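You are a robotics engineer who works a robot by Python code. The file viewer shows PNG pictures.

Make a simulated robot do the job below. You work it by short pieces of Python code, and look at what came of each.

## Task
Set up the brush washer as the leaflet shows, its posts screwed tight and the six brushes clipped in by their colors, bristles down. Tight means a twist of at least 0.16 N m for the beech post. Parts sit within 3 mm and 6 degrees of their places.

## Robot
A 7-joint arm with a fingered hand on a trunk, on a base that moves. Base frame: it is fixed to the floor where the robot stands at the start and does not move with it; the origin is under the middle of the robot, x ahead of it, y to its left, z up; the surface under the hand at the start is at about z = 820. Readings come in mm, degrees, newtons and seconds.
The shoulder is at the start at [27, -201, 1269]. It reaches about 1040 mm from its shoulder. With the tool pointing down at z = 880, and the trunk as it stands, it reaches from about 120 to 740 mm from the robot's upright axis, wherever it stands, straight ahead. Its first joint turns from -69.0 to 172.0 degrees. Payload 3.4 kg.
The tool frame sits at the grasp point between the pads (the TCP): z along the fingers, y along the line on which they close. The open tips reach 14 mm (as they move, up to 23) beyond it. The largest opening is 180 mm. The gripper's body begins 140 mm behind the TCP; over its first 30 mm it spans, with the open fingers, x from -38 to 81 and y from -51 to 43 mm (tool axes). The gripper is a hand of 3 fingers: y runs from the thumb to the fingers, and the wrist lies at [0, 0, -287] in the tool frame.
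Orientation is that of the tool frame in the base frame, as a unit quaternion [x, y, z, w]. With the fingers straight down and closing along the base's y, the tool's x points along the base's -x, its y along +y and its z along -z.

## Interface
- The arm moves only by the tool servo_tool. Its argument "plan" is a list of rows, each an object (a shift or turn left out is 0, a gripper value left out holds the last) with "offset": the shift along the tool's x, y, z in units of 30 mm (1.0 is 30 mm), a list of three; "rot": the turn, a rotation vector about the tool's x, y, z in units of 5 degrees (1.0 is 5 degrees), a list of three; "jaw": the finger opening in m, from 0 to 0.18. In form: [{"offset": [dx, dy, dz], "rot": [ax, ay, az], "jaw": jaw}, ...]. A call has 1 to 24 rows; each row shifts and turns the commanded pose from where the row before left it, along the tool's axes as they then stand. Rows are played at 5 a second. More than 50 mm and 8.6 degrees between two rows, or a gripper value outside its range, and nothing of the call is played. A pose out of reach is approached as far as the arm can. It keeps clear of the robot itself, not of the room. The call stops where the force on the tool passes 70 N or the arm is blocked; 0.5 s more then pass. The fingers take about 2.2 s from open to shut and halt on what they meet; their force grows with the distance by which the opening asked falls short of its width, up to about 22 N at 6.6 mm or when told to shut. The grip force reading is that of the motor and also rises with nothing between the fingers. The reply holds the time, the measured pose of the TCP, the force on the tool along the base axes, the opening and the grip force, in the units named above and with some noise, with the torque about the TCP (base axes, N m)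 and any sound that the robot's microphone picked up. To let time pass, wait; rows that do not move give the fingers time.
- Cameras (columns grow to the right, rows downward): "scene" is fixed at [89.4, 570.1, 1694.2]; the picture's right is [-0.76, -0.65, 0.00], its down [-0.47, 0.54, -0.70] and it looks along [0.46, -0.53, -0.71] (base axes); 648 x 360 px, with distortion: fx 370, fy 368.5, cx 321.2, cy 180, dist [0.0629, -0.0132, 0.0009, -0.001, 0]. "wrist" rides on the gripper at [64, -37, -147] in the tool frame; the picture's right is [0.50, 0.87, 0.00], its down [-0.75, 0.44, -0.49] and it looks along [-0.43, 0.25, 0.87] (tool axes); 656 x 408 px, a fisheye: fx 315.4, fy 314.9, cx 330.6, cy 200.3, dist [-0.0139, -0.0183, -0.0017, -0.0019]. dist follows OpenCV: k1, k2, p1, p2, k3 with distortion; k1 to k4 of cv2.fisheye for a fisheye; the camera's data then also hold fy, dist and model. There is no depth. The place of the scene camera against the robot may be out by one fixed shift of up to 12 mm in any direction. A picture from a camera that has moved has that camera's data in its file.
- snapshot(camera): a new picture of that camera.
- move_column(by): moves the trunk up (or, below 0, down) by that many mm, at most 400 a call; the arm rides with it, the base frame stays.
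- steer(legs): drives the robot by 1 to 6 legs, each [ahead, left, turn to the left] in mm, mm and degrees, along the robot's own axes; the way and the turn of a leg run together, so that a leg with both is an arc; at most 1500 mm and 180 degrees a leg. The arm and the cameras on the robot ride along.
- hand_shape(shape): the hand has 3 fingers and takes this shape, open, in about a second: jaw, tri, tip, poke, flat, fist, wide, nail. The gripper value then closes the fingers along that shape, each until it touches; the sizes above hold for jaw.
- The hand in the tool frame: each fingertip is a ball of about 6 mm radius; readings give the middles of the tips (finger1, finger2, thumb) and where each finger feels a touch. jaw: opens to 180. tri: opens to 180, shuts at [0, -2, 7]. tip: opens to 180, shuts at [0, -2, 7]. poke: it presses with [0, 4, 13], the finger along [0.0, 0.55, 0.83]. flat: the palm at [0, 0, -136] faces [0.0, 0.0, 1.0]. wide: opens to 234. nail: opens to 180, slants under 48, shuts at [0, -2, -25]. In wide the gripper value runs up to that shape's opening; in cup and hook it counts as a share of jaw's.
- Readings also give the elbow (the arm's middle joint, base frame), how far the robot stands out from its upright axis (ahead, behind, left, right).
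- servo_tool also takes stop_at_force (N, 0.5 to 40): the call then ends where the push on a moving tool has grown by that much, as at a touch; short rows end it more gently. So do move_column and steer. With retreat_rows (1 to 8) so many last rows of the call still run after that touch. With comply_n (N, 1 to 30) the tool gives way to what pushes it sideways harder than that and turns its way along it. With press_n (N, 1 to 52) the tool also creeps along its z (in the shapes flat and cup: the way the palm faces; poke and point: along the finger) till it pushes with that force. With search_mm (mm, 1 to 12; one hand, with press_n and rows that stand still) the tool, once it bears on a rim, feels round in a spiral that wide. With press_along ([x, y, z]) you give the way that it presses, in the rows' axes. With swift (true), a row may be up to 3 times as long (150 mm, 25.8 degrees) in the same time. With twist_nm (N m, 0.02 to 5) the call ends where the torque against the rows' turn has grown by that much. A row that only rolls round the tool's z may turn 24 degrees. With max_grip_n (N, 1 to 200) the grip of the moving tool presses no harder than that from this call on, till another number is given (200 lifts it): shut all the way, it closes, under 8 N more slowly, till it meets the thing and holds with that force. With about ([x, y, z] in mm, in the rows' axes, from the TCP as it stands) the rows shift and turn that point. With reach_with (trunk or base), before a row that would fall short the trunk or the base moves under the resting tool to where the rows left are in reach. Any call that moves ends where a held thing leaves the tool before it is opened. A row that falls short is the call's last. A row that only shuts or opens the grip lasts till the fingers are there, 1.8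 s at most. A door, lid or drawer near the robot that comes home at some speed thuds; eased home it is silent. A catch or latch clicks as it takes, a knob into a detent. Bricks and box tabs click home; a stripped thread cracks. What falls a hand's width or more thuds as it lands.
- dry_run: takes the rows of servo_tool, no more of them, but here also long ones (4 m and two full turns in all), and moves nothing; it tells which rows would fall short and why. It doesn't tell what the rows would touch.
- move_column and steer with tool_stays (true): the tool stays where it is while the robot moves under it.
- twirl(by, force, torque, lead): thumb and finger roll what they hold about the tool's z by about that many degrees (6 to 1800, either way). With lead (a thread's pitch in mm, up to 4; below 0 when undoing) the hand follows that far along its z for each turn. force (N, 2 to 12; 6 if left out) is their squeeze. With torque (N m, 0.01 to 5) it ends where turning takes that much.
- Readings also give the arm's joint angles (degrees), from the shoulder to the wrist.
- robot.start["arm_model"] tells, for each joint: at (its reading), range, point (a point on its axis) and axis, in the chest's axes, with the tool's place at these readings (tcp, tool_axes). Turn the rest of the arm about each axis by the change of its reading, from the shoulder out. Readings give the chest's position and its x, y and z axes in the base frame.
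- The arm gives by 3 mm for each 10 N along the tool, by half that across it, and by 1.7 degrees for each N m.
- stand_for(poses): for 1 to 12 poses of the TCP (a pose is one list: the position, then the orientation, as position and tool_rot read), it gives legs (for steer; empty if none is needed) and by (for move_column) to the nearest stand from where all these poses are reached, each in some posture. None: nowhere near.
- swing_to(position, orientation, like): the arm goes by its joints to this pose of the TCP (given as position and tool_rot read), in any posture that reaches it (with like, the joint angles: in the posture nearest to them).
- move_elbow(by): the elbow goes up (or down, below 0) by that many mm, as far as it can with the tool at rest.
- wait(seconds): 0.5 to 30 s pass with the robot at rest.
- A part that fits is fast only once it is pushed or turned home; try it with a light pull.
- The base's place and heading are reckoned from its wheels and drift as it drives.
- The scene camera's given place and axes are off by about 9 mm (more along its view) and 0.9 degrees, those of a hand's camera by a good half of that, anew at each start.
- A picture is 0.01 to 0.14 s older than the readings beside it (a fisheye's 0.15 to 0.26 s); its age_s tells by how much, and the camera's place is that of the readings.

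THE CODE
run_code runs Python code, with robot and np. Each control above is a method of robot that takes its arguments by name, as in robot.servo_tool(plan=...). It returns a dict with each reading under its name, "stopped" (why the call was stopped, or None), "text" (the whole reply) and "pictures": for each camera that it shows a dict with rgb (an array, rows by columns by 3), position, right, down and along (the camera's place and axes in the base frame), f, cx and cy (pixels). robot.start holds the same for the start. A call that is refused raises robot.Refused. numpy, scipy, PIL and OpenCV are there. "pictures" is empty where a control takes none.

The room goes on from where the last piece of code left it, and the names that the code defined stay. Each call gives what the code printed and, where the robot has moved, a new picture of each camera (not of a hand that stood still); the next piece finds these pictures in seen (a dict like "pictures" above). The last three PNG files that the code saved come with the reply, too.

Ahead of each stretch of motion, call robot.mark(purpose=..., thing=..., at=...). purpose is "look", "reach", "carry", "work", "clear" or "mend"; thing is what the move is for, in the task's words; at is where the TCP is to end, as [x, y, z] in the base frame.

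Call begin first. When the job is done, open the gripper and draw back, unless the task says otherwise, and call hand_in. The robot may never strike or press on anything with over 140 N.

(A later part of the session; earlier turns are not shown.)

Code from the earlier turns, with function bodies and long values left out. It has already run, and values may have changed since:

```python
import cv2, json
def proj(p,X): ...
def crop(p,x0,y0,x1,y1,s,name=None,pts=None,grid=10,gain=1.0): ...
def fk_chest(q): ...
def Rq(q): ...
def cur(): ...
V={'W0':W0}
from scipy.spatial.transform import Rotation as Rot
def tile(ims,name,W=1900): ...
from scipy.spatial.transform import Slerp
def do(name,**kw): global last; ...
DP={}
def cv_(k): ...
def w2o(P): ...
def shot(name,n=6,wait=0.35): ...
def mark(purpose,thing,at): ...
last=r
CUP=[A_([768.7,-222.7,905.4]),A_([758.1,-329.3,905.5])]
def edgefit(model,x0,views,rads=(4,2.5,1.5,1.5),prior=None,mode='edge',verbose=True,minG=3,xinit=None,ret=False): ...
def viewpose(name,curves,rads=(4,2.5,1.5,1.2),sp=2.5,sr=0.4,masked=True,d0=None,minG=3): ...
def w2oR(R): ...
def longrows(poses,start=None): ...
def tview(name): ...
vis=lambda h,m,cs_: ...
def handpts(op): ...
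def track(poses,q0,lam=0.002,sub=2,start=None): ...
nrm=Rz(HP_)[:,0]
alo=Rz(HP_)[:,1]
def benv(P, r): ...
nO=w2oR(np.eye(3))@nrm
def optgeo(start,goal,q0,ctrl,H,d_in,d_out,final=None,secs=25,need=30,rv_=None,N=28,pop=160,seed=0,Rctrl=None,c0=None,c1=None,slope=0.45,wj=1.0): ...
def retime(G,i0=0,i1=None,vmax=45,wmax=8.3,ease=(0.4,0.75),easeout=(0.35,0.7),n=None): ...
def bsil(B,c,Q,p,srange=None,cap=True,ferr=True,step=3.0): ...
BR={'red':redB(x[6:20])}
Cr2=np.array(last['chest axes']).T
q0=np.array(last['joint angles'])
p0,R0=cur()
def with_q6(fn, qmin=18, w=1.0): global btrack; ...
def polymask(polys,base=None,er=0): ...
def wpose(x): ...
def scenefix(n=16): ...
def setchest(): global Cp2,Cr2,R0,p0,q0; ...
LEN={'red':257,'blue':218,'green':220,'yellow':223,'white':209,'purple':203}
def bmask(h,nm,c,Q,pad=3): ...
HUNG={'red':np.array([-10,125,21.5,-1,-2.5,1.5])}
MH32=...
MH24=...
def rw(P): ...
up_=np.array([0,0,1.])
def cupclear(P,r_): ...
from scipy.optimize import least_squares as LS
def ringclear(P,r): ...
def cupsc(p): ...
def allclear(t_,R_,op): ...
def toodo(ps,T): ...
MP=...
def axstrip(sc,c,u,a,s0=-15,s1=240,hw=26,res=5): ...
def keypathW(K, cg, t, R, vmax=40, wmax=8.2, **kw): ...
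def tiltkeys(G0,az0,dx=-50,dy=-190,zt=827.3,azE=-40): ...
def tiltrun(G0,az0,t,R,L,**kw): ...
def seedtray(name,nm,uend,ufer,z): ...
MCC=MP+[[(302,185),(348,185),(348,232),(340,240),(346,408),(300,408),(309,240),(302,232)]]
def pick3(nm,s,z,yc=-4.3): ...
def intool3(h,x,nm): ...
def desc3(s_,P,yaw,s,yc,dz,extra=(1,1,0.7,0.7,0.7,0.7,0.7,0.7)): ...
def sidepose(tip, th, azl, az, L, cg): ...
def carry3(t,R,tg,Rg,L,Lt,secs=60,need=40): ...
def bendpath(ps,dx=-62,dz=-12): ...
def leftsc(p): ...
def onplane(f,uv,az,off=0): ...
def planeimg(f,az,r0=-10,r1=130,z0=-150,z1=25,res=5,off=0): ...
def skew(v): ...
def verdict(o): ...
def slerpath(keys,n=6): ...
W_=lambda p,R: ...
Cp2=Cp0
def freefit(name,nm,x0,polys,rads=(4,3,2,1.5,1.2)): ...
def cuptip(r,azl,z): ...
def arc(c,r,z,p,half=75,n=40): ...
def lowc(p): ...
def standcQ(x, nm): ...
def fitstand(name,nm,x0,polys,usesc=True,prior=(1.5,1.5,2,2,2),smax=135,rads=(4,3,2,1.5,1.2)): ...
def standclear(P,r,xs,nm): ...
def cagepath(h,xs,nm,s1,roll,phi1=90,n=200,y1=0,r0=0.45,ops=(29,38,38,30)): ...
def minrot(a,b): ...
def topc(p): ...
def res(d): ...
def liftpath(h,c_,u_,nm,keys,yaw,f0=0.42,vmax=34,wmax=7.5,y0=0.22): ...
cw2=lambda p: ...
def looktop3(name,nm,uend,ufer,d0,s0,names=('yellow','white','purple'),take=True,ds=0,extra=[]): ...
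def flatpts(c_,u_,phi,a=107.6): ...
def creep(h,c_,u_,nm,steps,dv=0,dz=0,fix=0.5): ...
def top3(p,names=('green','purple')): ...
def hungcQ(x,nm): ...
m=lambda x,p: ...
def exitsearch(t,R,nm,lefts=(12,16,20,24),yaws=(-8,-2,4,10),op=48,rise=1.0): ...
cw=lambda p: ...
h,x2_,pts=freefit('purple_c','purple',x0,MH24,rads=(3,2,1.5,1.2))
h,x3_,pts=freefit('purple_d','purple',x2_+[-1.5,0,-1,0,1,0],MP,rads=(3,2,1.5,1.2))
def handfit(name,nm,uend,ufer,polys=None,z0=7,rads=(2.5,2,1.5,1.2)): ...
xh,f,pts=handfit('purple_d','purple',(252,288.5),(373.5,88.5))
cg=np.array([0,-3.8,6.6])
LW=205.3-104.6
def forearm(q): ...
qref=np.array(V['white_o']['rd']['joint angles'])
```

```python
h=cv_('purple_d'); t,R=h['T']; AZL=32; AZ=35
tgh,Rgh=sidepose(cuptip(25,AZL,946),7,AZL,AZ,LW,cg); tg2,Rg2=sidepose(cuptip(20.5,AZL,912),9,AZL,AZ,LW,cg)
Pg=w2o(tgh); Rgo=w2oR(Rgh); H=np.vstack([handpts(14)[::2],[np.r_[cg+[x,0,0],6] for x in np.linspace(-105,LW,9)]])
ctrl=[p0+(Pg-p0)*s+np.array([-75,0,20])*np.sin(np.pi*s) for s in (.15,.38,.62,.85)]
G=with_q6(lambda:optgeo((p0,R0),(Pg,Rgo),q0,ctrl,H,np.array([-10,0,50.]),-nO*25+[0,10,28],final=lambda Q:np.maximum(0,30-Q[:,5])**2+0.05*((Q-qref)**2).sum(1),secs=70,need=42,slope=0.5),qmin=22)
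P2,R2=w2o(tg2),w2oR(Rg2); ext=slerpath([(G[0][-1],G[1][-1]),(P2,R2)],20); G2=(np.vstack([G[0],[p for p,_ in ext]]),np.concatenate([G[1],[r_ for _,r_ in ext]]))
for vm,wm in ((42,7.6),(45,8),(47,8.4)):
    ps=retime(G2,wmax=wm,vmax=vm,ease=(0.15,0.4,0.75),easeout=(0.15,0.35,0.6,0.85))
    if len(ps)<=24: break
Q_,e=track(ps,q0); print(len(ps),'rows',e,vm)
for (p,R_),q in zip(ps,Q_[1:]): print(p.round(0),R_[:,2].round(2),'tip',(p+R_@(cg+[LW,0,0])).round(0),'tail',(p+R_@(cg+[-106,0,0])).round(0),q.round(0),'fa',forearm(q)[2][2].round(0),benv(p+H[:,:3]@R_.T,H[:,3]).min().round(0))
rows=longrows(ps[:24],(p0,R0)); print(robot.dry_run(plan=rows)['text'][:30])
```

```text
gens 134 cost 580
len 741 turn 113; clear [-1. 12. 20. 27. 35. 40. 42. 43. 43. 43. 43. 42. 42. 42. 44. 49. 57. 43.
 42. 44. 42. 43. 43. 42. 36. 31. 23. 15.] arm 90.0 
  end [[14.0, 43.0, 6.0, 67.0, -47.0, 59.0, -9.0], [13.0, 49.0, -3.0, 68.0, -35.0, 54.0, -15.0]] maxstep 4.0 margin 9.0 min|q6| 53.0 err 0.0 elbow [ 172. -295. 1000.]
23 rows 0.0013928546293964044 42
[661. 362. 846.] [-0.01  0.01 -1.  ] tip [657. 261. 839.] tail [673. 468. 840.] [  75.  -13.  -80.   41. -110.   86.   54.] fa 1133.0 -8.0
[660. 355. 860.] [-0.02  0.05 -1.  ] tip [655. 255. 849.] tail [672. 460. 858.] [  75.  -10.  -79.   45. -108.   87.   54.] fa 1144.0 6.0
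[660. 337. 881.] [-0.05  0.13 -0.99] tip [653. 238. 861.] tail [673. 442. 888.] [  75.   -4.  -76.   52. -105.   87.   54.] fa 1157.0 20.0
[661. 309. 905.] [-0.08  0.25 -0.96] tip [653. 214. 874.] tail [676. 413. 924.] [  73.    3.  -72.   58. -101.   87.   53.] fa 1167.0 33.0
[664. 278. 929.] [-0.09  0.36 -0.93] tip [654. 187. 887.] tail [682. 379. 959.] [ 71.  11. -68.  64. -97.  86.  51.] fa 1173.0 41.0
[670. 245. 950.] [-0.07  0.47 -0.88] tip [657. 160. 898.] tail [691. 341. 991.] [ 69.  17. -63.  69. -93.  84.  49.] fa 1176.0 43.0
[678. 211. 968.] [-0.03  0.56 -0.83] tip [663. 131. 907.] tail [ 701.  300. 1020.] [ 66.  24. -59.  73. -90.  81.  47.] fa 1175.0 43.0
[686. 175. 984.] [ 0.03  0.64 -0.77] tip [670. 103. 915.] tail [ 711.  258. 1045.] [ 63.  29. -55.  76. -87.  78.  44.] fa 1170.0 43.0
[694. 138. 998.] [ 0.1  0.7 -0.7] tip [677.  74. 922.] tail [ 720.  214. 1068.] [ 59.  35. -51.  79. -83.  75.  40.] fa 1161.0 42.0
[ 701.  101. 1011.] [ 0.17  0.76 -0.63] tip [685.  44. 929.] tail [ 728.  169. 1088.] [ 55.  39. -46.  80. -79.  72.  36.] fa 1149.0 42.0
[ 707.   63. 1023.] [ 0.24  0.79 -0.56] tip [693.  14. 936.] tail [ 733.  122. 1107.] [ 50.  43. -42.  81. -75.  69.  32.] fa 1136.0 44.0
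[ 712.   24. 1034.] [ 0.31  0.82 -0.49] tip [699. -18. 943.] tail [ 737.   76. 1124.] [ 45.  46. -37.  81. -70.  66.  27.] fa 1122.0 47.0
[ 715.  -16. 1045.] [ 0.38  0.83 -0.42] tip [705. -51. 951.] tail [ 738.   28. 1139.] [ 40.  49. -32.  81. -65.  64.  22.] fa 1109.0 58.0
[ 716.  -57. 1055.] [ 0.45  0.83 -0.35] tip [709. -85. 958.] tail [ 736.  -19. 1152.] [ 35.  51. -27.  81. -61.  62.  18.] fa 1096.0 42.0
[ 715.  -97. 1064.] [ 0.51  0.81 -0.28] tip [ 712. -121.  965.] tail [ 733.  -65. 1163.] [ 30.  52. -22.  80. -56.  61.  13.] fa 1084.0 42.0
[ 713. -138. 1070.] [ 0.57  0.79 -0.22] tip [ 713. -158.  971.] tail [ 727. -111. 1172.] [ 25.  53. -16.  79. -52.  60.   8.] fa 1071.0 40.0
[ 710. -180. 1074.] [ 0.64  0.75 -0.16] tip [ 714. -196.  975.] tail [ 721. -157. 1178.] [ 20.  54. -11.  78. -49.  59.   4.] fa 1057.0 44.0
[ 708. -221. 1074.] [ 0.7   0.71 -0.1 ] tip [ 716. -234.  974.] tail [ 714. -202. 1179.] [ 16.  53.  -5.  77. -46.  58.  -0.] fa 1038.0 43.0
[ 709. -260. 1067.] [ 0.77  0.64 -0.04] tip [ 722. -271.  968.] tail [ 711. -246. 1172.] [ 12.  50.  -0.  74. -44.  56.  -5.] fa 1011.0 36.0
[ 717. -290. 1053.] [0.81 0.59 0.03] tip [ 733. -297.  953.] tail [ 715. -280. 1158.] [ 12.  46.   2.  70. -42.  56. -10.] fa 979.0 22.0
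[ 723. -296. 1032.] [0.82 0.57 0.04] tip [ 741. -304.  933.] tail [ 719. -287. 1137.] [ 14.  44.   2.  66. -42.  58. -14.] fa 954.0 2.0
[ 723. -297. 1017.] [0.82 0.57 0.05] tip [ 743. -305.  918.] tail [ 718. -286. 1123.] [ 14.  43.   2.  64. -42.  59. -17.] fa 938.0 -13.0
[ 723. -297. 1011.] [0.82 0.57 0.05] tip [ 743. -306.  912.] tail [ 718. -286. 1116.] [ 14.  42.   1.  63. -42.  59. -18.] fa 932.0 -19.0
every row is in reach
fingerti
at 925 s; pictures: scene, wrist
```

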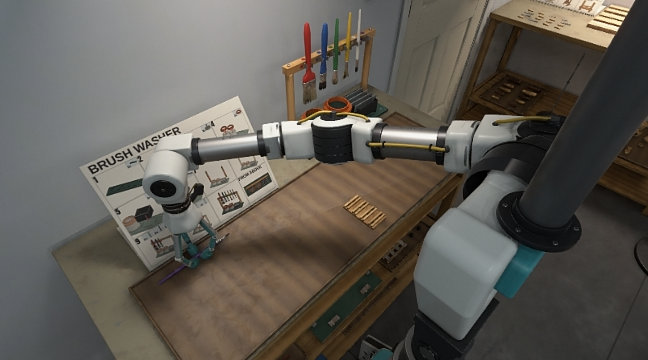

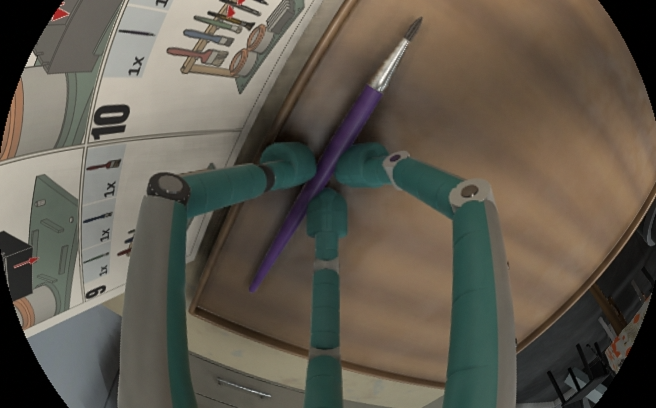

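```python
mark('carry','purple brush',cur()[0]+[-2,-1,15]); r=do('servo_tool',plan=[{'offset':[0,0,-3/30]},{'offset':[0,0.8/30,-6/30]},{'offset':[1/30,1.2/30,-6/30]}],max_grip_n=1.6)
h=shot('purple_e',5,wait=0.15); xh,f,pts=handfit('purple_e','purple',(252,288.5),(373.5,88.5))
tile([crop(f,220,0,450,310,3.8,grid=20,gain=1.3,pts=pts)],'a.png')
```

```text
t 925.7 stopped: None | pos [658.6, 363.2, 853.2] z [-0.003  0.    -1.   ] y [-0.997  0.075  0.003] F [-0.4, -0.3, -0.3] T [0.0, 0.02, -0.03] open 12.8 gf 1.1
   q [75.7, -13.4, -80.5, 42.3, -110.0, 87.2, 54.9] tips [[8.3, 6.5, 7.3], [-10.1, 6.4, 6.8], [-0.2, -13.5, 7.0]]
    {'touch': [[9.5, 0.1, 6.7], [-10.7, 0.9, 8.2], [-0.3, -7.8, 7.8]], "joints allow a turn about the tool's z of": [120.0, -220.0]}
pinch s 104.9 y -4.9 z 7.0 yaw -0.3 pitch -1.4
at 926 s; pictures: scene, wrist, a.png
```

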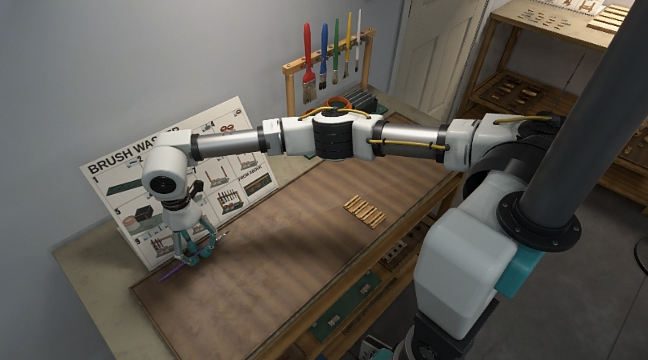

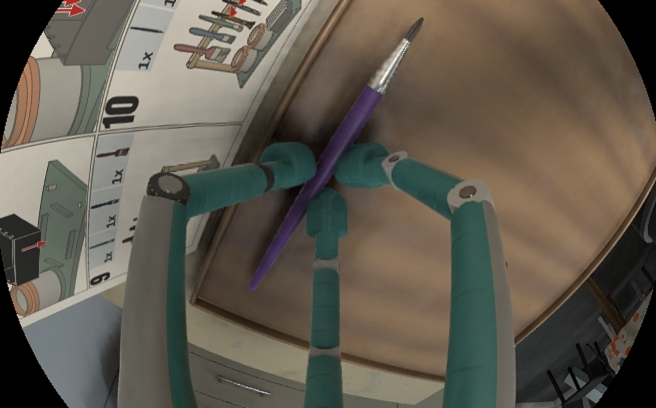

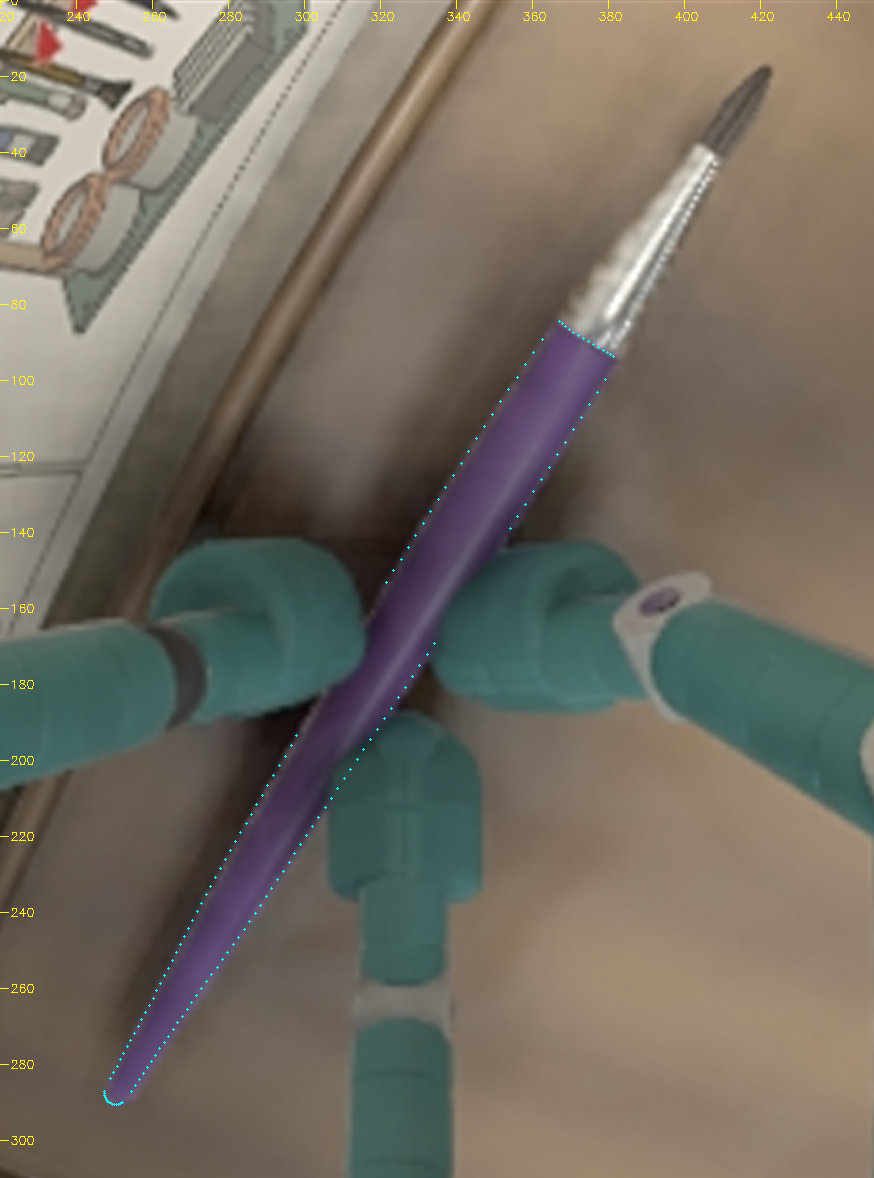

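```python
r=do('wait',seconds=1.2); h=shot('purple_f',6,wait=0.0); xh,f,pts=handfit('purple_f','purple',(252,288.5),(373.5,88.5))
def shiftof(a,b,box):
    A=np.asarray(V[a]['rgb'],np.float32).mean(2); B_=np.asarray(V[b]['rgb'],np.float32).mean(2); x0,y0,x1,y1=box; Y,X=np.mgrid[y0:y1,x0:x1].astype(np.float32)
    hp=lambda I:I-cv2.GaussianBlur(I,(0,0),3); A=hp(A); B_=hp(B_)
    return LS(lambda d:(cv2.remap(B_,X+np.float32(d[0]),Y+np.float32(d[1]),cv2.INTER_CUBIC)-A[y0:y1,x0:x1]).ravel(),[0.1,0.1],diff_step=None,x_scale=1,method='trf',jac='3-point').x if 0 else min(((((cv2.remap(B_,X+np.float32(dx),Y+np.float32(dy),cv2.INTER_CUBIC)-A[y0:y1,x0:x1])**2).sum(),round(dx,2),round(dy,2)) for dx in np.arange(-3,3,.1) for dy in np.arange(-3,3,.1)))[1:]
for a,b in (('purple_d','purple_e'),('purple_e','purple_f')): print(a,b,[shiftof(a,b,bx) for bx in ((398,10,430,48),(360,72,390,102),(242,272,266,298))])
```

```text
t 926.9 stopped: None | pos [658.6, 363.2, 853.2] z [-0.004  0.002 -1.   ] y [-0.997  0.075  0.004] F [1.0, 0.1, 0.7] T [-0.02, -0.01, -0.02] open 13.5 gf 1.4
   q [75.7, -13.5, -80.4, 42.3, -110.0, 87.3, 54.8] tips [[9.1, 5.8, 7.2], [-10.1, 6.4, 6.8], [-0.5, -14.1, 7.1]]
    {'mean force': [-0.13, 0.04, 0.19], 'touch': [[8.4, 0.7, 7.4], [-10.1, 0.8, 8.1], [-0.1, -9.2, 7.9]]}
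pinch s 105.0 y -4.6 z 8.4 yaw -0.6 pitch -0.4
purple_d purple_e [(np.float64(1.0), np.float64(0.2)), (np.float64(0.2), np.float64(0.8)), (np.float64(0.6), np.float64(-3.0))]
purple_e purple_f [(np.float64(-0.6), np.float64(-0.5)), (np.float64(-0.4), np.float64(-0.8)), (np.float64(-0.3), np.float64(0.0))]
at 927 s; pictures: scene, wrist
```

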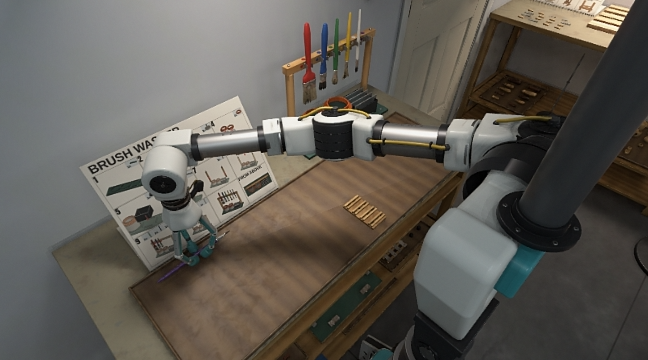

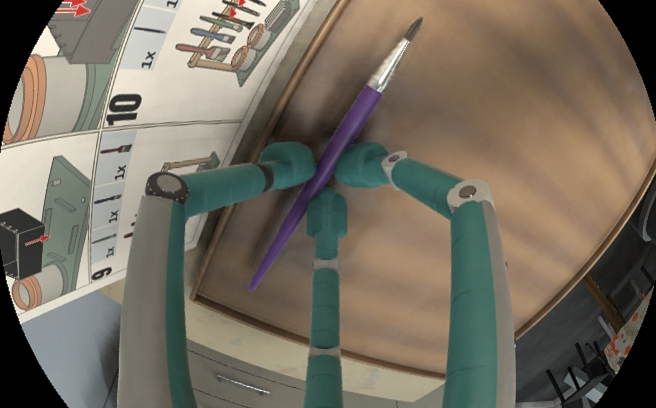

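```python
mark('mend','purple brush',cur()[0]+[0,0,-15]); r=do('servo_tool',plan=[{'offset':[0,0,5/30]},{'offset':[0,0,5/30]},{'offset':[0,0,2.5/30]}],max_grip_n=1.4)
r=do('servo_tool',plan=[{}]*10,press_n=15)
h=shot('purple_g',8,wait=0.0); xh,f,pts=handfit('purple_g','purple',(252,288.5),(373.5,88.5))
print([shiftof('purple_d','purple_g',bx) for bx in ((398,10,430,48),(360,72,390,102),(242,272,266,298))])
tile([crop(f,220,0,450,310,3.8,grid=20,gain=1.3,pts=pts)],'a.png')
```

```text
t 928.1 stopped: None | pos [658.0, 362.8, 842.0] z [-0.004  0.002 -1.   ] y [-0.997  0.075  0.004] F [0.5, 0.3, -1.1] T [0.02, -0.03, 0.01] open 13.5 gf 1.4
   q [74.8, -13.7, -80.9, 41.5, -110.3, 86.2, 54.5] tips [[9.9, 6.8, 6.8], [-10.1, 6.4, 6.8], [-0.5, -14.1, 7.1]]
    {'touch': [[10.0, 0.6, 7.1], [-9.7, 1.1, 8.2], [-0.3, -9.2, 7.1]], "joints allow a turn about the tool's z of": [120.0, -220.0]}
t 930.4 stopped: None | pos [657.7, 362.3, 839.5] z [ 0.002  0.007 -1.   ] y [-0.997  0.073 -0.001] F [0.7, -1.0, 15.8] T [-0.06, -0.09, -0.01] open 14.9 gf 1.5
   q [74.5, -14.0, -81.1, 40.6, -110.5, 85.6, 54.0] tips [[9.9, 6.8, 6.8], [-10.0, 7.6, 7.2], [0.4, -13.1, 7.0]]
    {'mean force': [0.71, -0.54, 12.96], 'touch': [[10.2, 3.5, 12.5], [-9.4, 3.8, 12.0], [1.2, -12.8, 12.0]], "joints allow a turn about the tool's z of": [120.0, -220.0]}
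pinch s 104.5 y -4.7 z 6.0 yaw -1.6 pitch -1.4
[(np.float64(-2.5), np.float64(-1.6)), (np.float64(-1.7), np.float64(-1.0)), (np.float64(2.5), np.float64(1.0))]
at 930 s; pictures: scene, wrist, a.png
```

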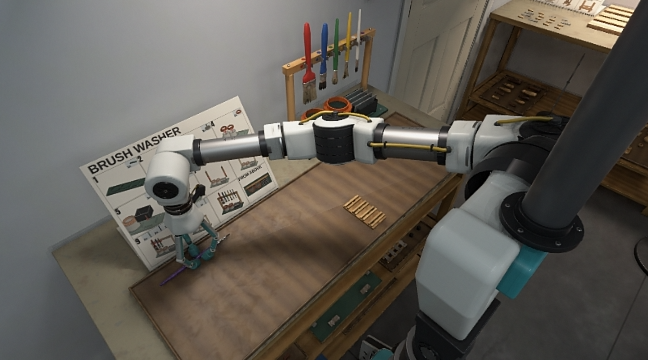

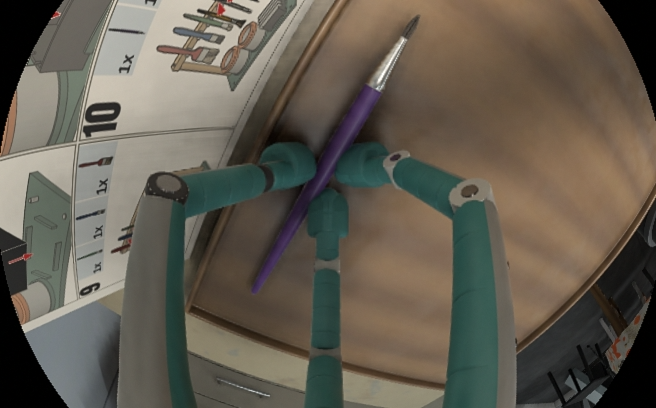

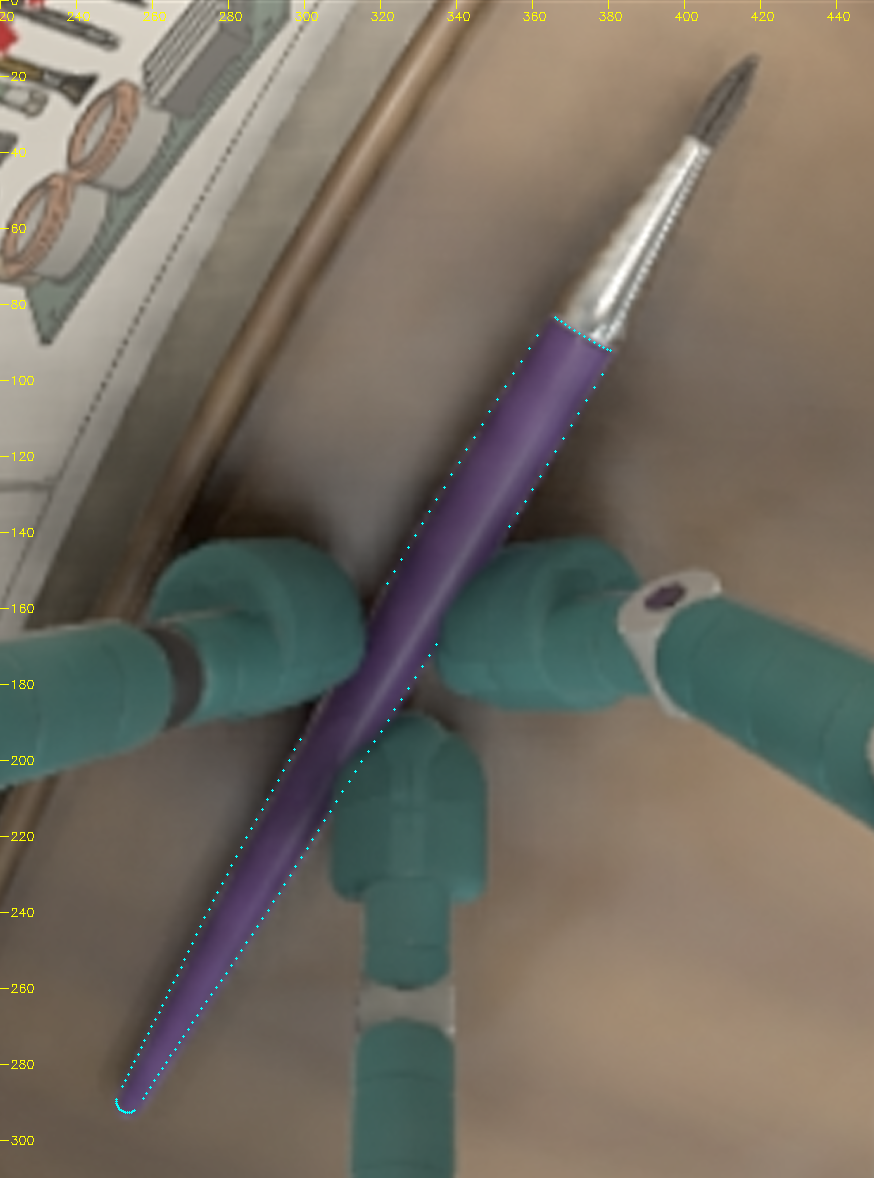

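```python
pstart=G2[0][0].copy(); setchest(); ps=retime(G2,wmax=7.6,vmax=42,ease=(0.15,0.4,0.75),easeout=(0.15,0.35,0.6,0.85)); assert len(ps)==23
ps=bendpath(ps[:20],dx=-55,dz=-8)+ps[20:]; off=np.r_[(p0-pstart)[:2],0]; ps=[(p+off*max(0,1-i/8),R_) for i,(p,R_) in enumerate(ps)]
Rc0=R0@Rot.from_rotvec([0,0,0]).as_matrix(); Rc0=Rq(V['purple_f']['rd']['tool_rot']); ps=[(p0+[0,0,0.5],Rc0)]+ps
Q_,e=track(ps,q0); print(e,[benv(p+H[:,:3]@R_.T,H[:,3]).min().round(0) for p,R_ in ps]); print([(p+R_@(cg+[LW,0,0])).round(0).tolist() for p,R_ in ps[-6:]],w2o(CUP[1]))
rows=longrows(ps,(p0-[0,0,4.5],Rc0)); print(max(np.linalg.norm(r_['offset'])*30 for r_ in rows),max(np.linalg.norm(r_['rot'])*5 for r_ in rows),robot.dry_run(plan=rows)['text'][:30])
mark('carry','purple brush',ps[-1][0]); r=do('servo_tool',plan=rows,max_grip_n=1.6); print([l for l in r['text'].split('\n') if 'heard' in l or 'leant' in l])
h=shot('purple_h',6,wait=0.2); f=tview('purple_h'); BPu=BR['purple']; cT=np.array([0,-4.5,6.0])
tile([crop(h,150,0,600,330,3.6,grid=20,gain=1.3,pts=np.vstack([proj(h,c) for c in cupsc(h)]+[proj(f,c) for c in bsil(BPu,cT,np.diag([-1,-1,1.]),f,srange=(4,158))]))],'a.png')
```

```text
0.001421656504326174 [np.float64(-14.0), np.float64(-8.0), np.float64(6.0), np.float64(20.0), np.float64(32.0), np.float64(44.0), np.float64(53.0), np.float64(62.0), np.float64(68.0), np.float64(74.0), np.float64(81.0), np.float64(86.0), np.float64(90.0), np.float64(102.0), np.float64(92.0), np.float64(87.0), np.float64(81.0), np.float64(69.0), np.float64(41.0), np.float64(36.0), np.float64(22.0), np.float64(2.0), np.float64(-13.0), np.float64(-19.0)]
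[[701.0, -234.0, 972.0], [716.0, -271.0, 967.0], [733.0, -297.0, 953.0], [741.0, -304.0, 933.0], [743.0, -305.0, 918.0], [743.0, -306.0, 912.0]] [ 759.73524167 -318.07158432  905.5       ]
42.297758727298195 7.164980952251531 every row is in reach
fingerti
t 936.2 stopped: None | pos [722.0, -298.4, 1007.3] z [0.82  0.57  0.048] y [-0.558  0.816 -0.149] F [0.1, -0.5, 0.3] T [-0.03, -0.01, 0.01] open 13.5 gf 1.7
   q [12.2, 43.8, -0.3, 65.9, -38.7, 56.1, -19.2] tips [[9.9, 6.8, 6.8], [-10.0, 7.6, 7.2], [0.4, -13.1, 7.0]]
    {'touch': [[9.7, 0.9, 7.9], [-8.8, 2.1, 8.9], [-0.1, -7.8, 9.1]], "joints allow a turn about the tool's z of": [230.0, -160.0]}
[]
at 936 s; pictures: scene, wrist, a.png
```

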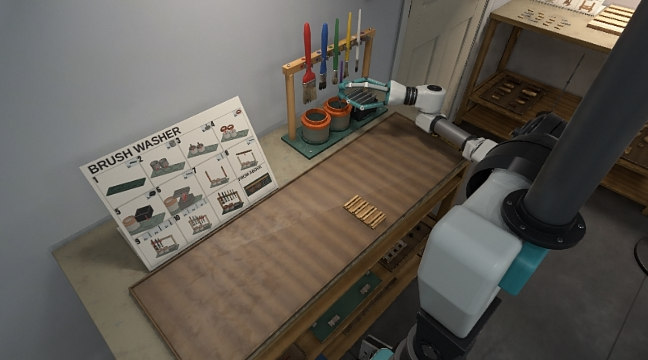

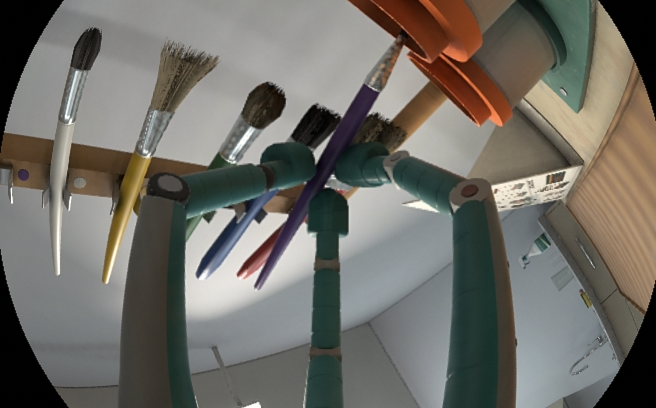

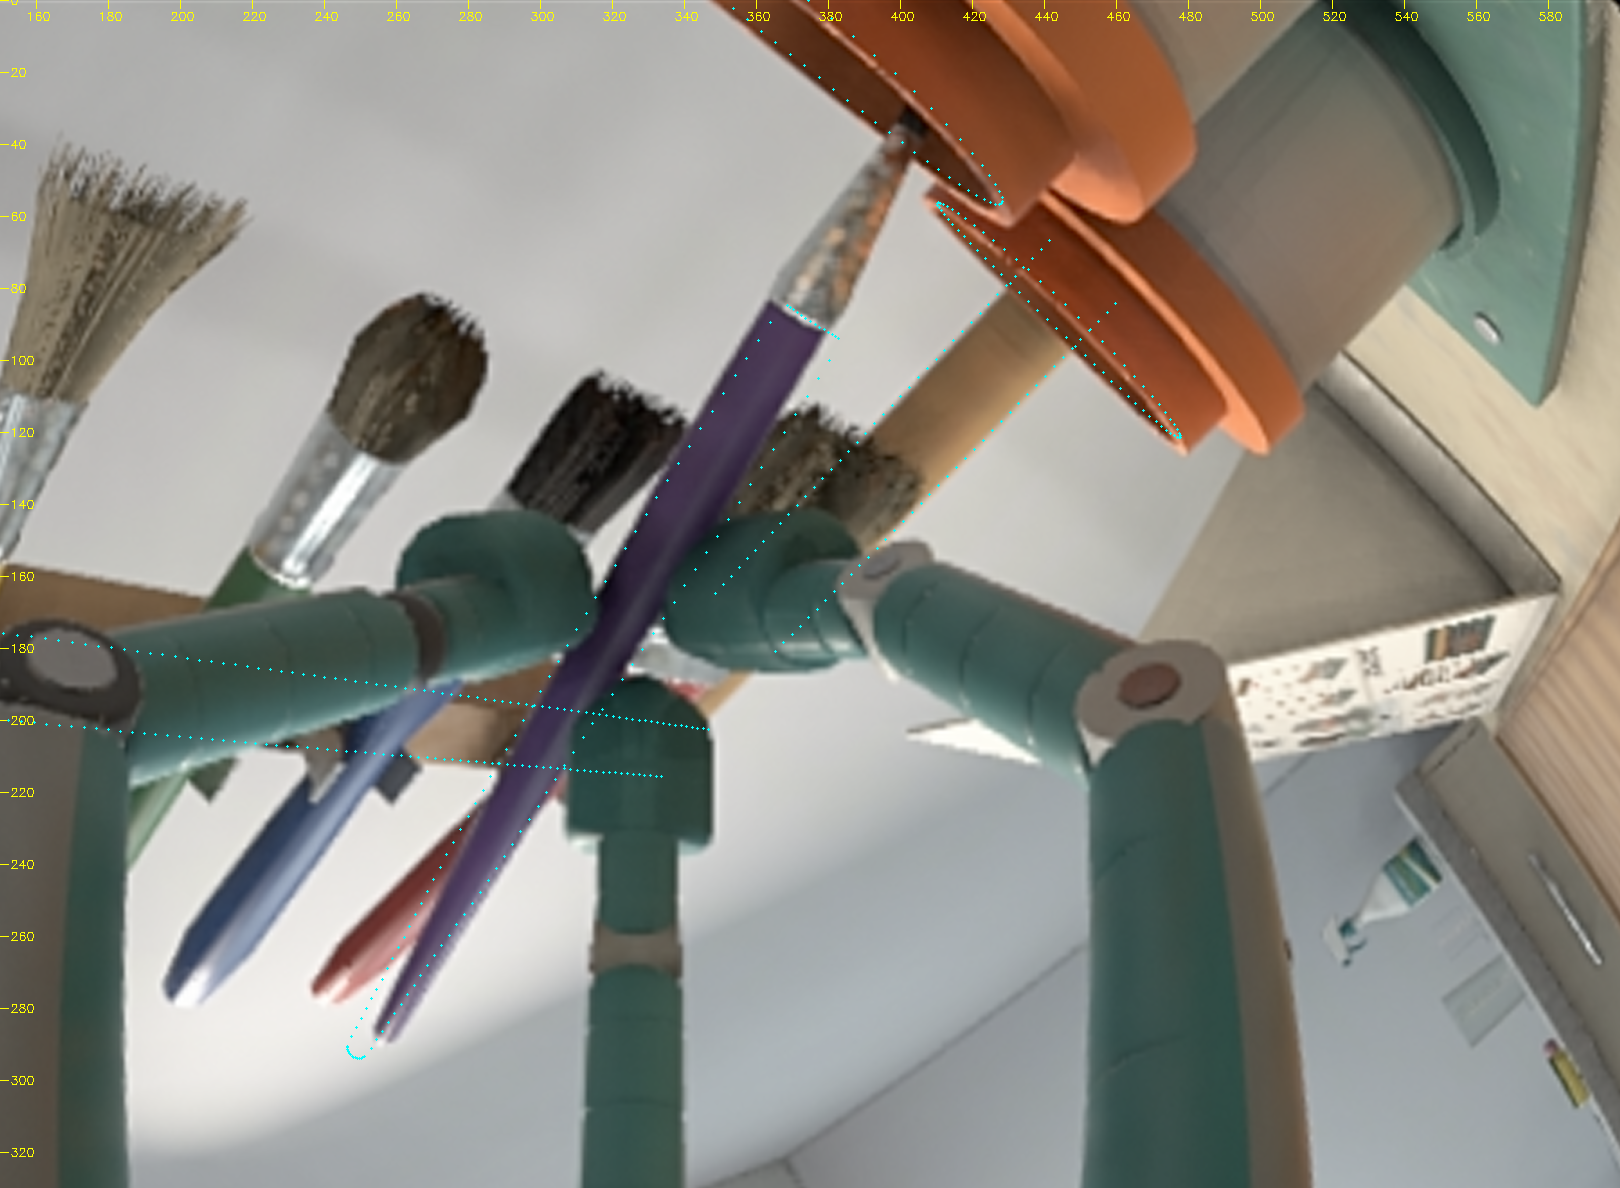

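```python
xh,f,pts=handfit('purple_h','purple',(257,286.5),(371.5,87.5)); t,R=h['T']
uT=np.array([1,xh[3],xh[4]]); uT/=np.linalg.norm(uT); pT=np.array([0,xh[1],xh[2]]); LW=205.3-xh[0]; y=np.cross([0,0,-1.],-uT); y/=np.linalg.norm(y); QT=np.stack([-uT,y,np.cross(-uT,y)],1); cT=pT+uT*(104.7-xh[0])
V['purple_h']['mask']=polymask(MCC+bmask(h,'purple',t+R@cT,R@QT,pad=4)+sum([bmask(h,n,*wpose(HUNG[n]),pad=5) for n in ('red','blue')],[]))
cu=lambda p:cupsc(p)[:2]+lowc(p)[2:]
h=viewpose('purple_h',cu,rads=(4,3,2,1.5,1.2),sp=3,sr=0.3,minG=5,d0=np.zeros(6)); t,R=h['T']; print(rw(t),'tip',rw(t+R@(pT+uT*LW)),np.degrees([(R@uT)@nrm,-(R@uT)@alo]).round(1))
tile([crop(h,150,0,600,330,3.6,grid=20,gain=1.3,pts=np.vstack([vis(h,V['purple_h']['mask'],cu(h)),pts]))],'a.png'); print(last['time_s'])
```

```text
pinch s 105.5 y -3.7 z 12.2 yaw -2.3 pitch -0.9
purple_h pose corr [ 0.84  1.07 -1.46 -0.    0.07 -0.1 ]
[  85.1   25.1 1004.6] tip [ 58.8  18.  907.8] [8.4 7. ]
936.2
at 936 s; pictures: a.png
```

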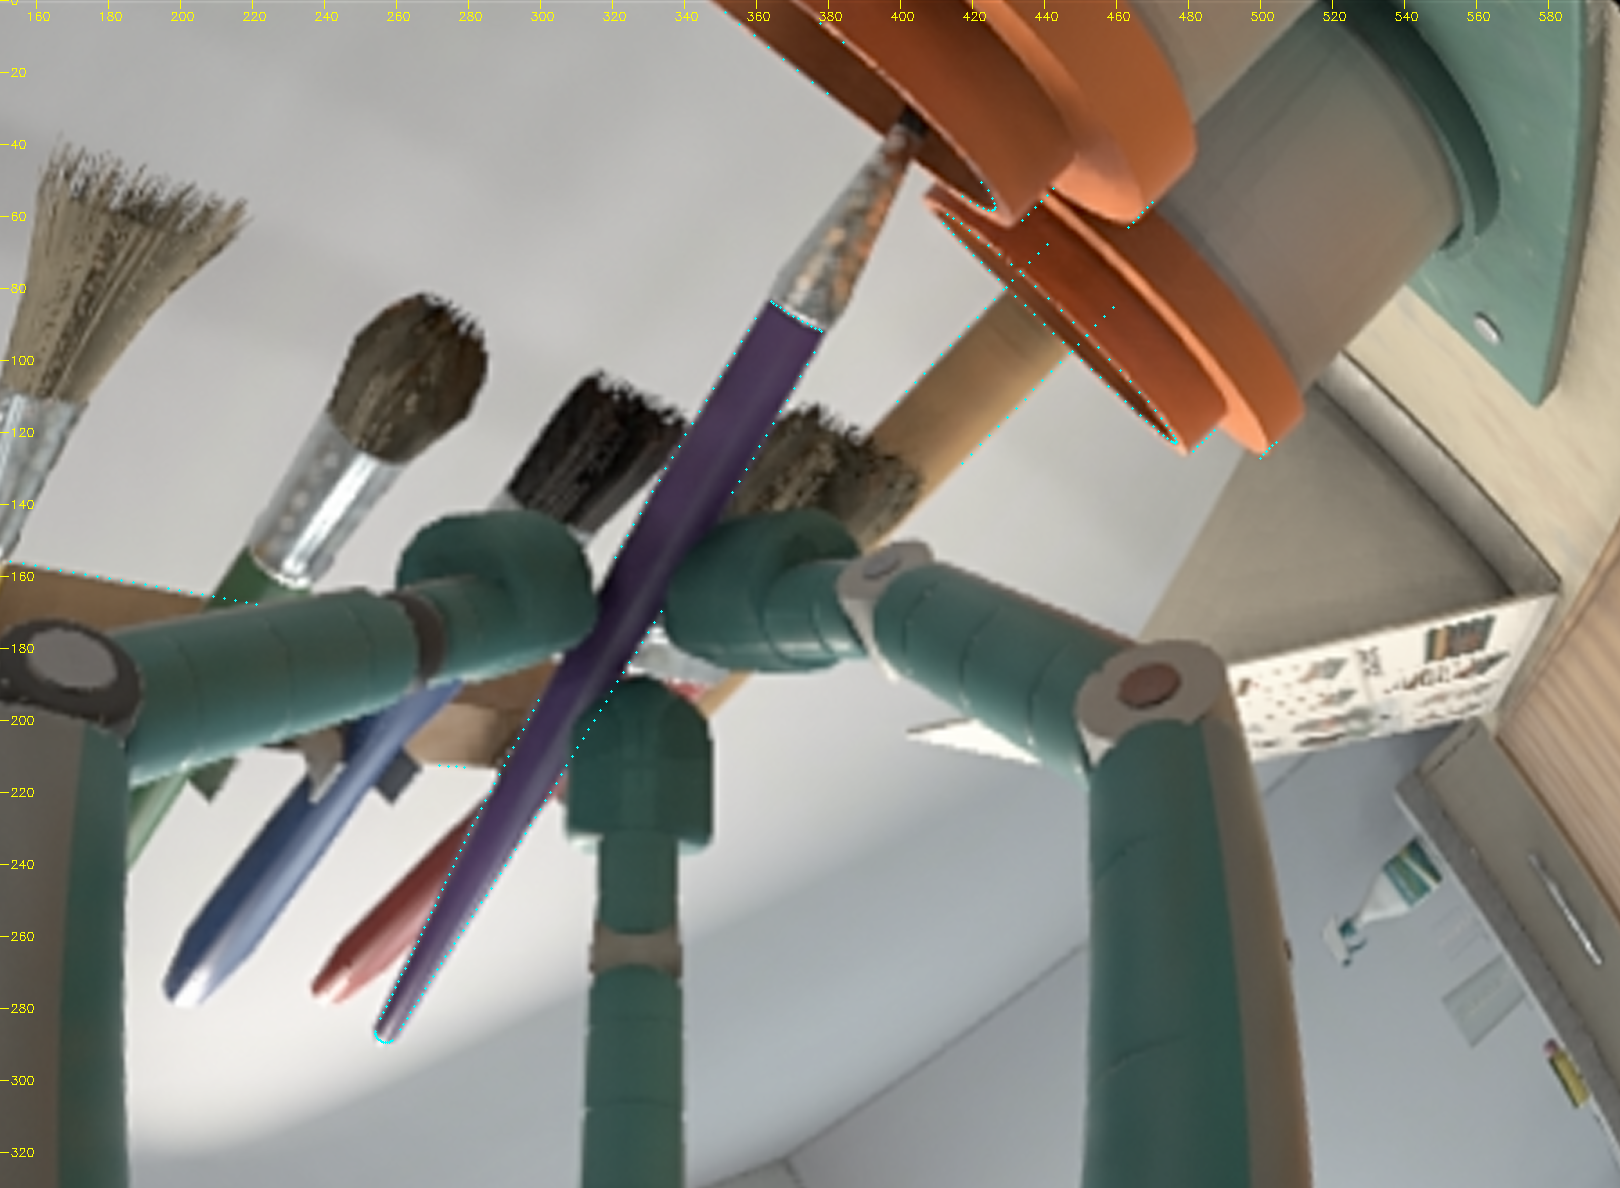

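```python
pT=np.array([0,-3.8,10.3]); LW=100.3; tipT=pT+uT*LW; AZL=35
d=-nrm*np.cos(np.radians(AZL))+alo*np.sin(np.radians(AZL)); ug=d*np.sin(np.radians(11.6))+up_*np.cos(np.radians(11.6)); Rg=minrot(-R@uT,ug)@R
tip0=t+R@tipT; tip1=cuptip(16,AZL,856.5); sl=Slerp([0,1],Rot.from_matrix([R,Rg])); ps=[]
for a in np.cumsum([.14,.27,.29,.2,.1]): Rk=sl(min(a,1)).as_matrix(); ps.append((tip0+(tip1-tip0)*a-Rk@tipT,Rk))
Hh=handpts(11); print([ (ringclear(t_+Hh[:,:3]@R_.T,Hh[:,3]).min().round(1),cupclear(t_+(pT+np.outer(np.arange(0,LW-14,2.),uT))@R_.T,4.8)) for t_,R_ in ps[-2:]])
rows=longrows(ps,(t,R)); rows+=[{},{'offset':[-0.3/30,0,0],'jaw':0.020},{'offset':[-1.7/30,0,0.3/30],'jaw':0.024},{'offset':[-4/30,0,1.0/30],'jaw':0.028},{'offset':[-4.5/30,0,1.2/30]},{'offset':[-2.5/30,0,0.5/30]}]
assert ringclear(ps[-1][0]+Hh[:,:3]@Rg.T,Hh[:,3]).min()>0.5
mark('carry','purple brush',toodo(ps,(t,R))[-1][0]); r=do('servo_tool',plan=rows); print([l for l in r['text'].split('\n') if 'heard' in l or 'leant' in l])
h=shot('purple_i',12,wait=0.5); V['purple_i']['sc']=scenefix(); sc=V['purple_i']['sc']; sc['position']=np.array(V['green_a']['sc']['position']); DP['purple_i']=DP['purple_h'].copy(); h=cv_('purple_i')
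xs=np.r_[rw(cuptip(16,AZL,852)),np.degrees(np.arctan(np.tan(np.radians(12))*np.array([np.cos(np.radians(AZL)),np.sin(np.radians(AZL))])))]; LEN['purple']=206.8; c,Q,u,tip=standcQ(xs,'purple')
tile([crop(h,150,0,500,330,3.6,grid=20,gain=1.3,pts=np.vstack([proj(h,c_) for c_ in lowc(h)]+[proj(h,c_) for c_ in bsil(BPu,c,Q,h,srange=(4,158))])),axstrip(sc,c,-u,104.7)],'a.png')
```

```text
[(np.float64(6.7), (np.float64(7.7), np.float64(13.7), np.float64(2.4))), (np.float64(3.2), (np.float64(7.6), np.float64(13.0), np.float64(1.4)))]
t 939.4 stopped: None | pos [723.8, -293.2, 970.6] z [0.813 0.578 0.069] y [-0.563  0.811 -0.159] F [-0.1, 0.0, 0.0] T [0.01, 0.0, 0.0] open 26.9 gf 0.1
   q [14.0, 40.7, -1.6, 59.7, -37.7, 59.8, -25.4] tips [[17.1, 9.8, 6.7], [-18.1, 10.0, 8.2], [0.0, -20.3, 6.9]]
    {"joints allow a turn about the tool's z of": [230.0, -150.0]}
[]
scene shift [ 0.5  -1.43]
at 939 s; pictures: scene, wrist, a.png
```

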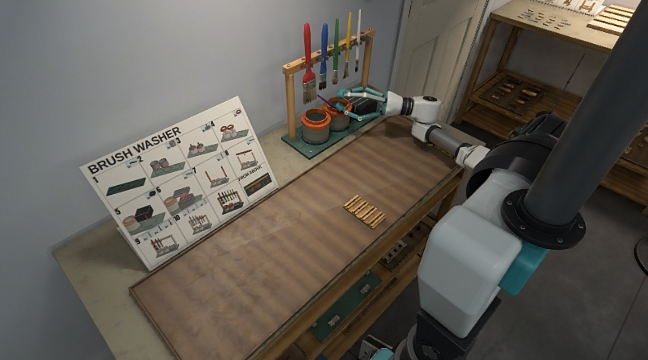

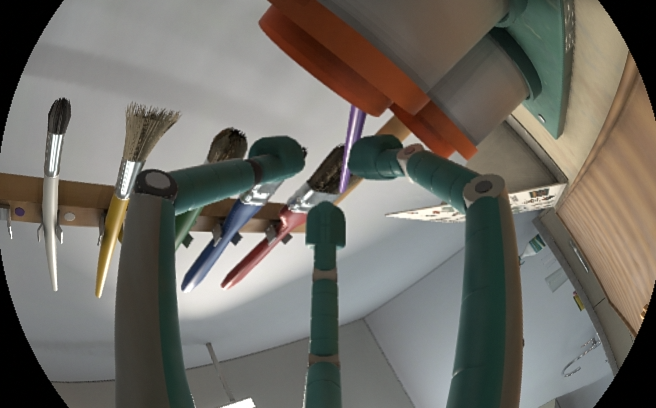

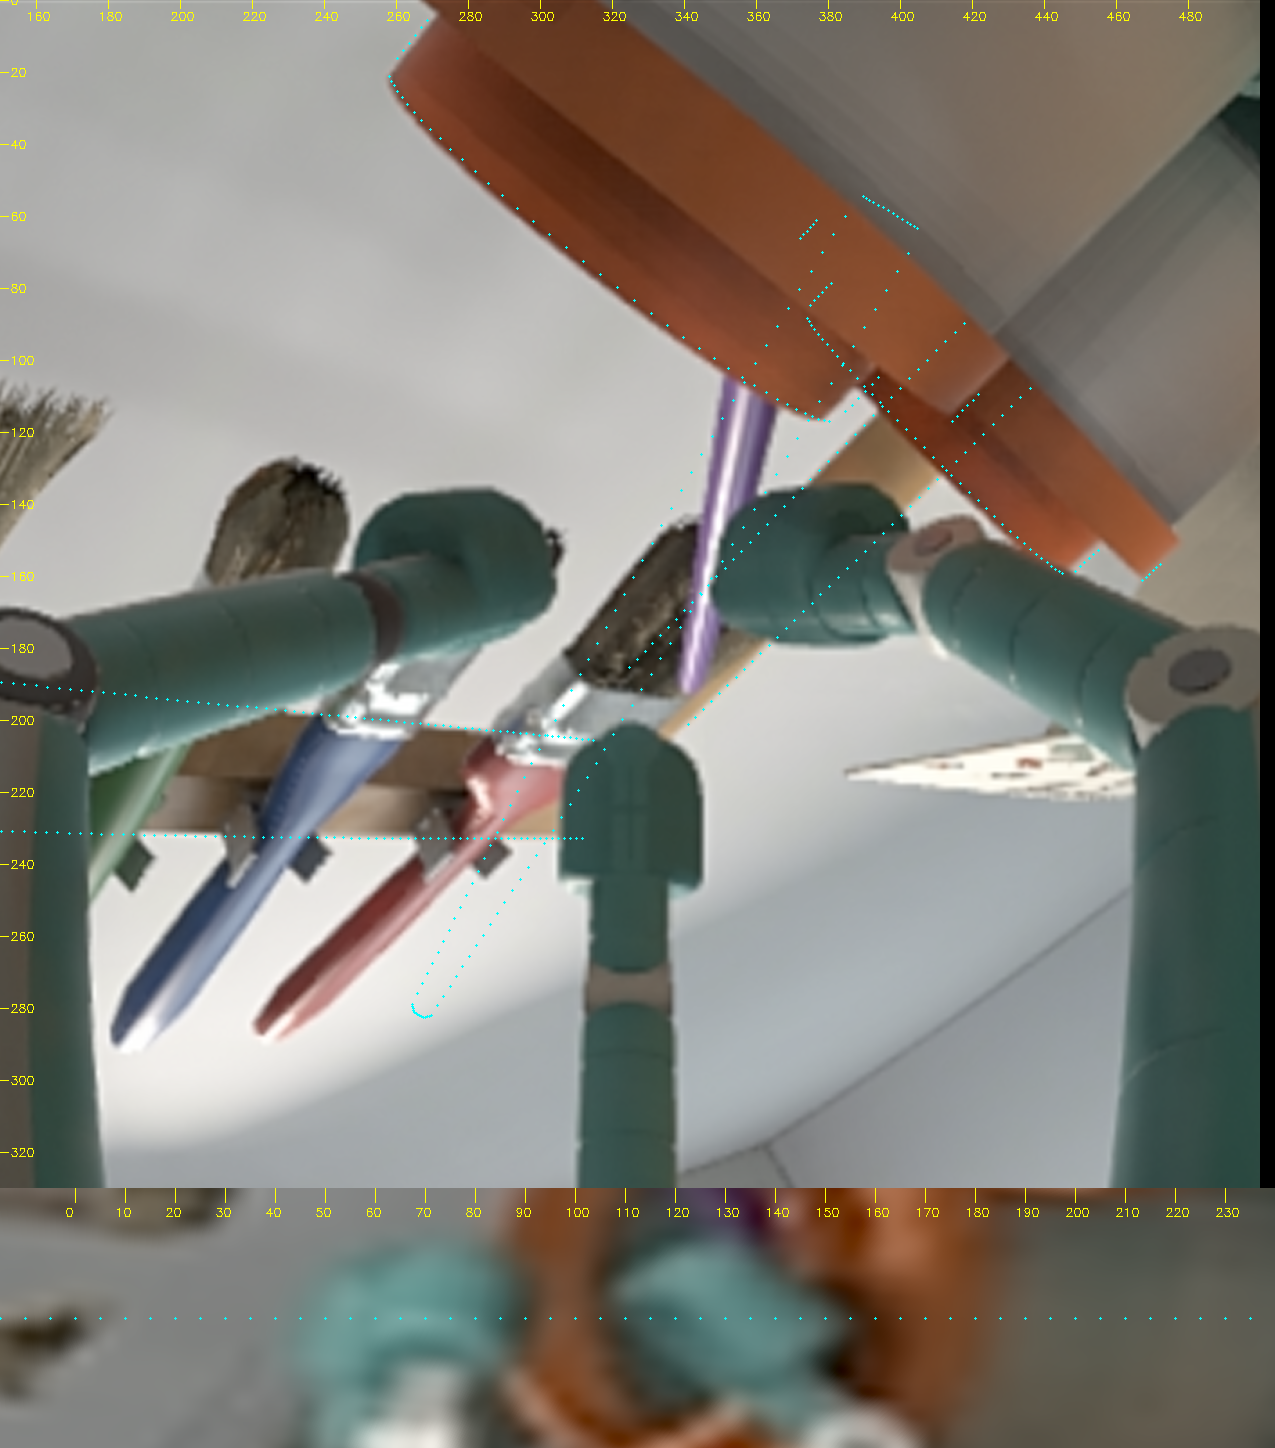

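```python
r=do('wait',seconds=0.5); h=shot('purple_j',14,wait=0.0); V['purple_j']['sc']=scenefix(24); sc=V['purple_j']['sc']; sc['position']=np.array(V['green_a']['sc']['position'])
V['purple_j']['mask']=polymask(MH32); h=viewpose('purple_j',lowc,rads=(4,3,2,1.5,1.2),sp=3,sr=0.3,minG=5,d0=DP['purple_h']); t,R=h['T']; print(rw(t))
print(shiftof('purple_i','purple_j',(334,172,352,198)))
tile([crop(sc,295,70,365,135,13,grid=10,gain=1.5),crop(h,310,90,400,210,8,grid=10,gain=1.3)],'a.png')
```

```text
t 939.9 stopped: None | pos [723.9, -293.2, 970.9] z [0.813 0.579 0.068] y [-0.563  0.81  -0.162] F [0.2, 0.5, 0.1] T [-0.01, 0.0, 0.0] open 26.9 gf 0.1
   q [14.0, 40.7, -1.6, 59.7, -37.7, 59.8, -25.4] tips [[17.1, 9.8, 6.7], [-18.1, 10.0, 8.2], [0.0, -20.3, 6.9]]
    {'mean force': [-0.63, 0.36, 0.31]}
scene shift [ 0.51 -1.36]
purple_j pose corr [-0.76  0.13 -1.19 -0.06  0.09 -0.21]
[ 84.1  28.4 968.5]
(np.float64(1.5), np.float64(-1.0))
at 940 s; pictures: scene, wrist, a.png
```

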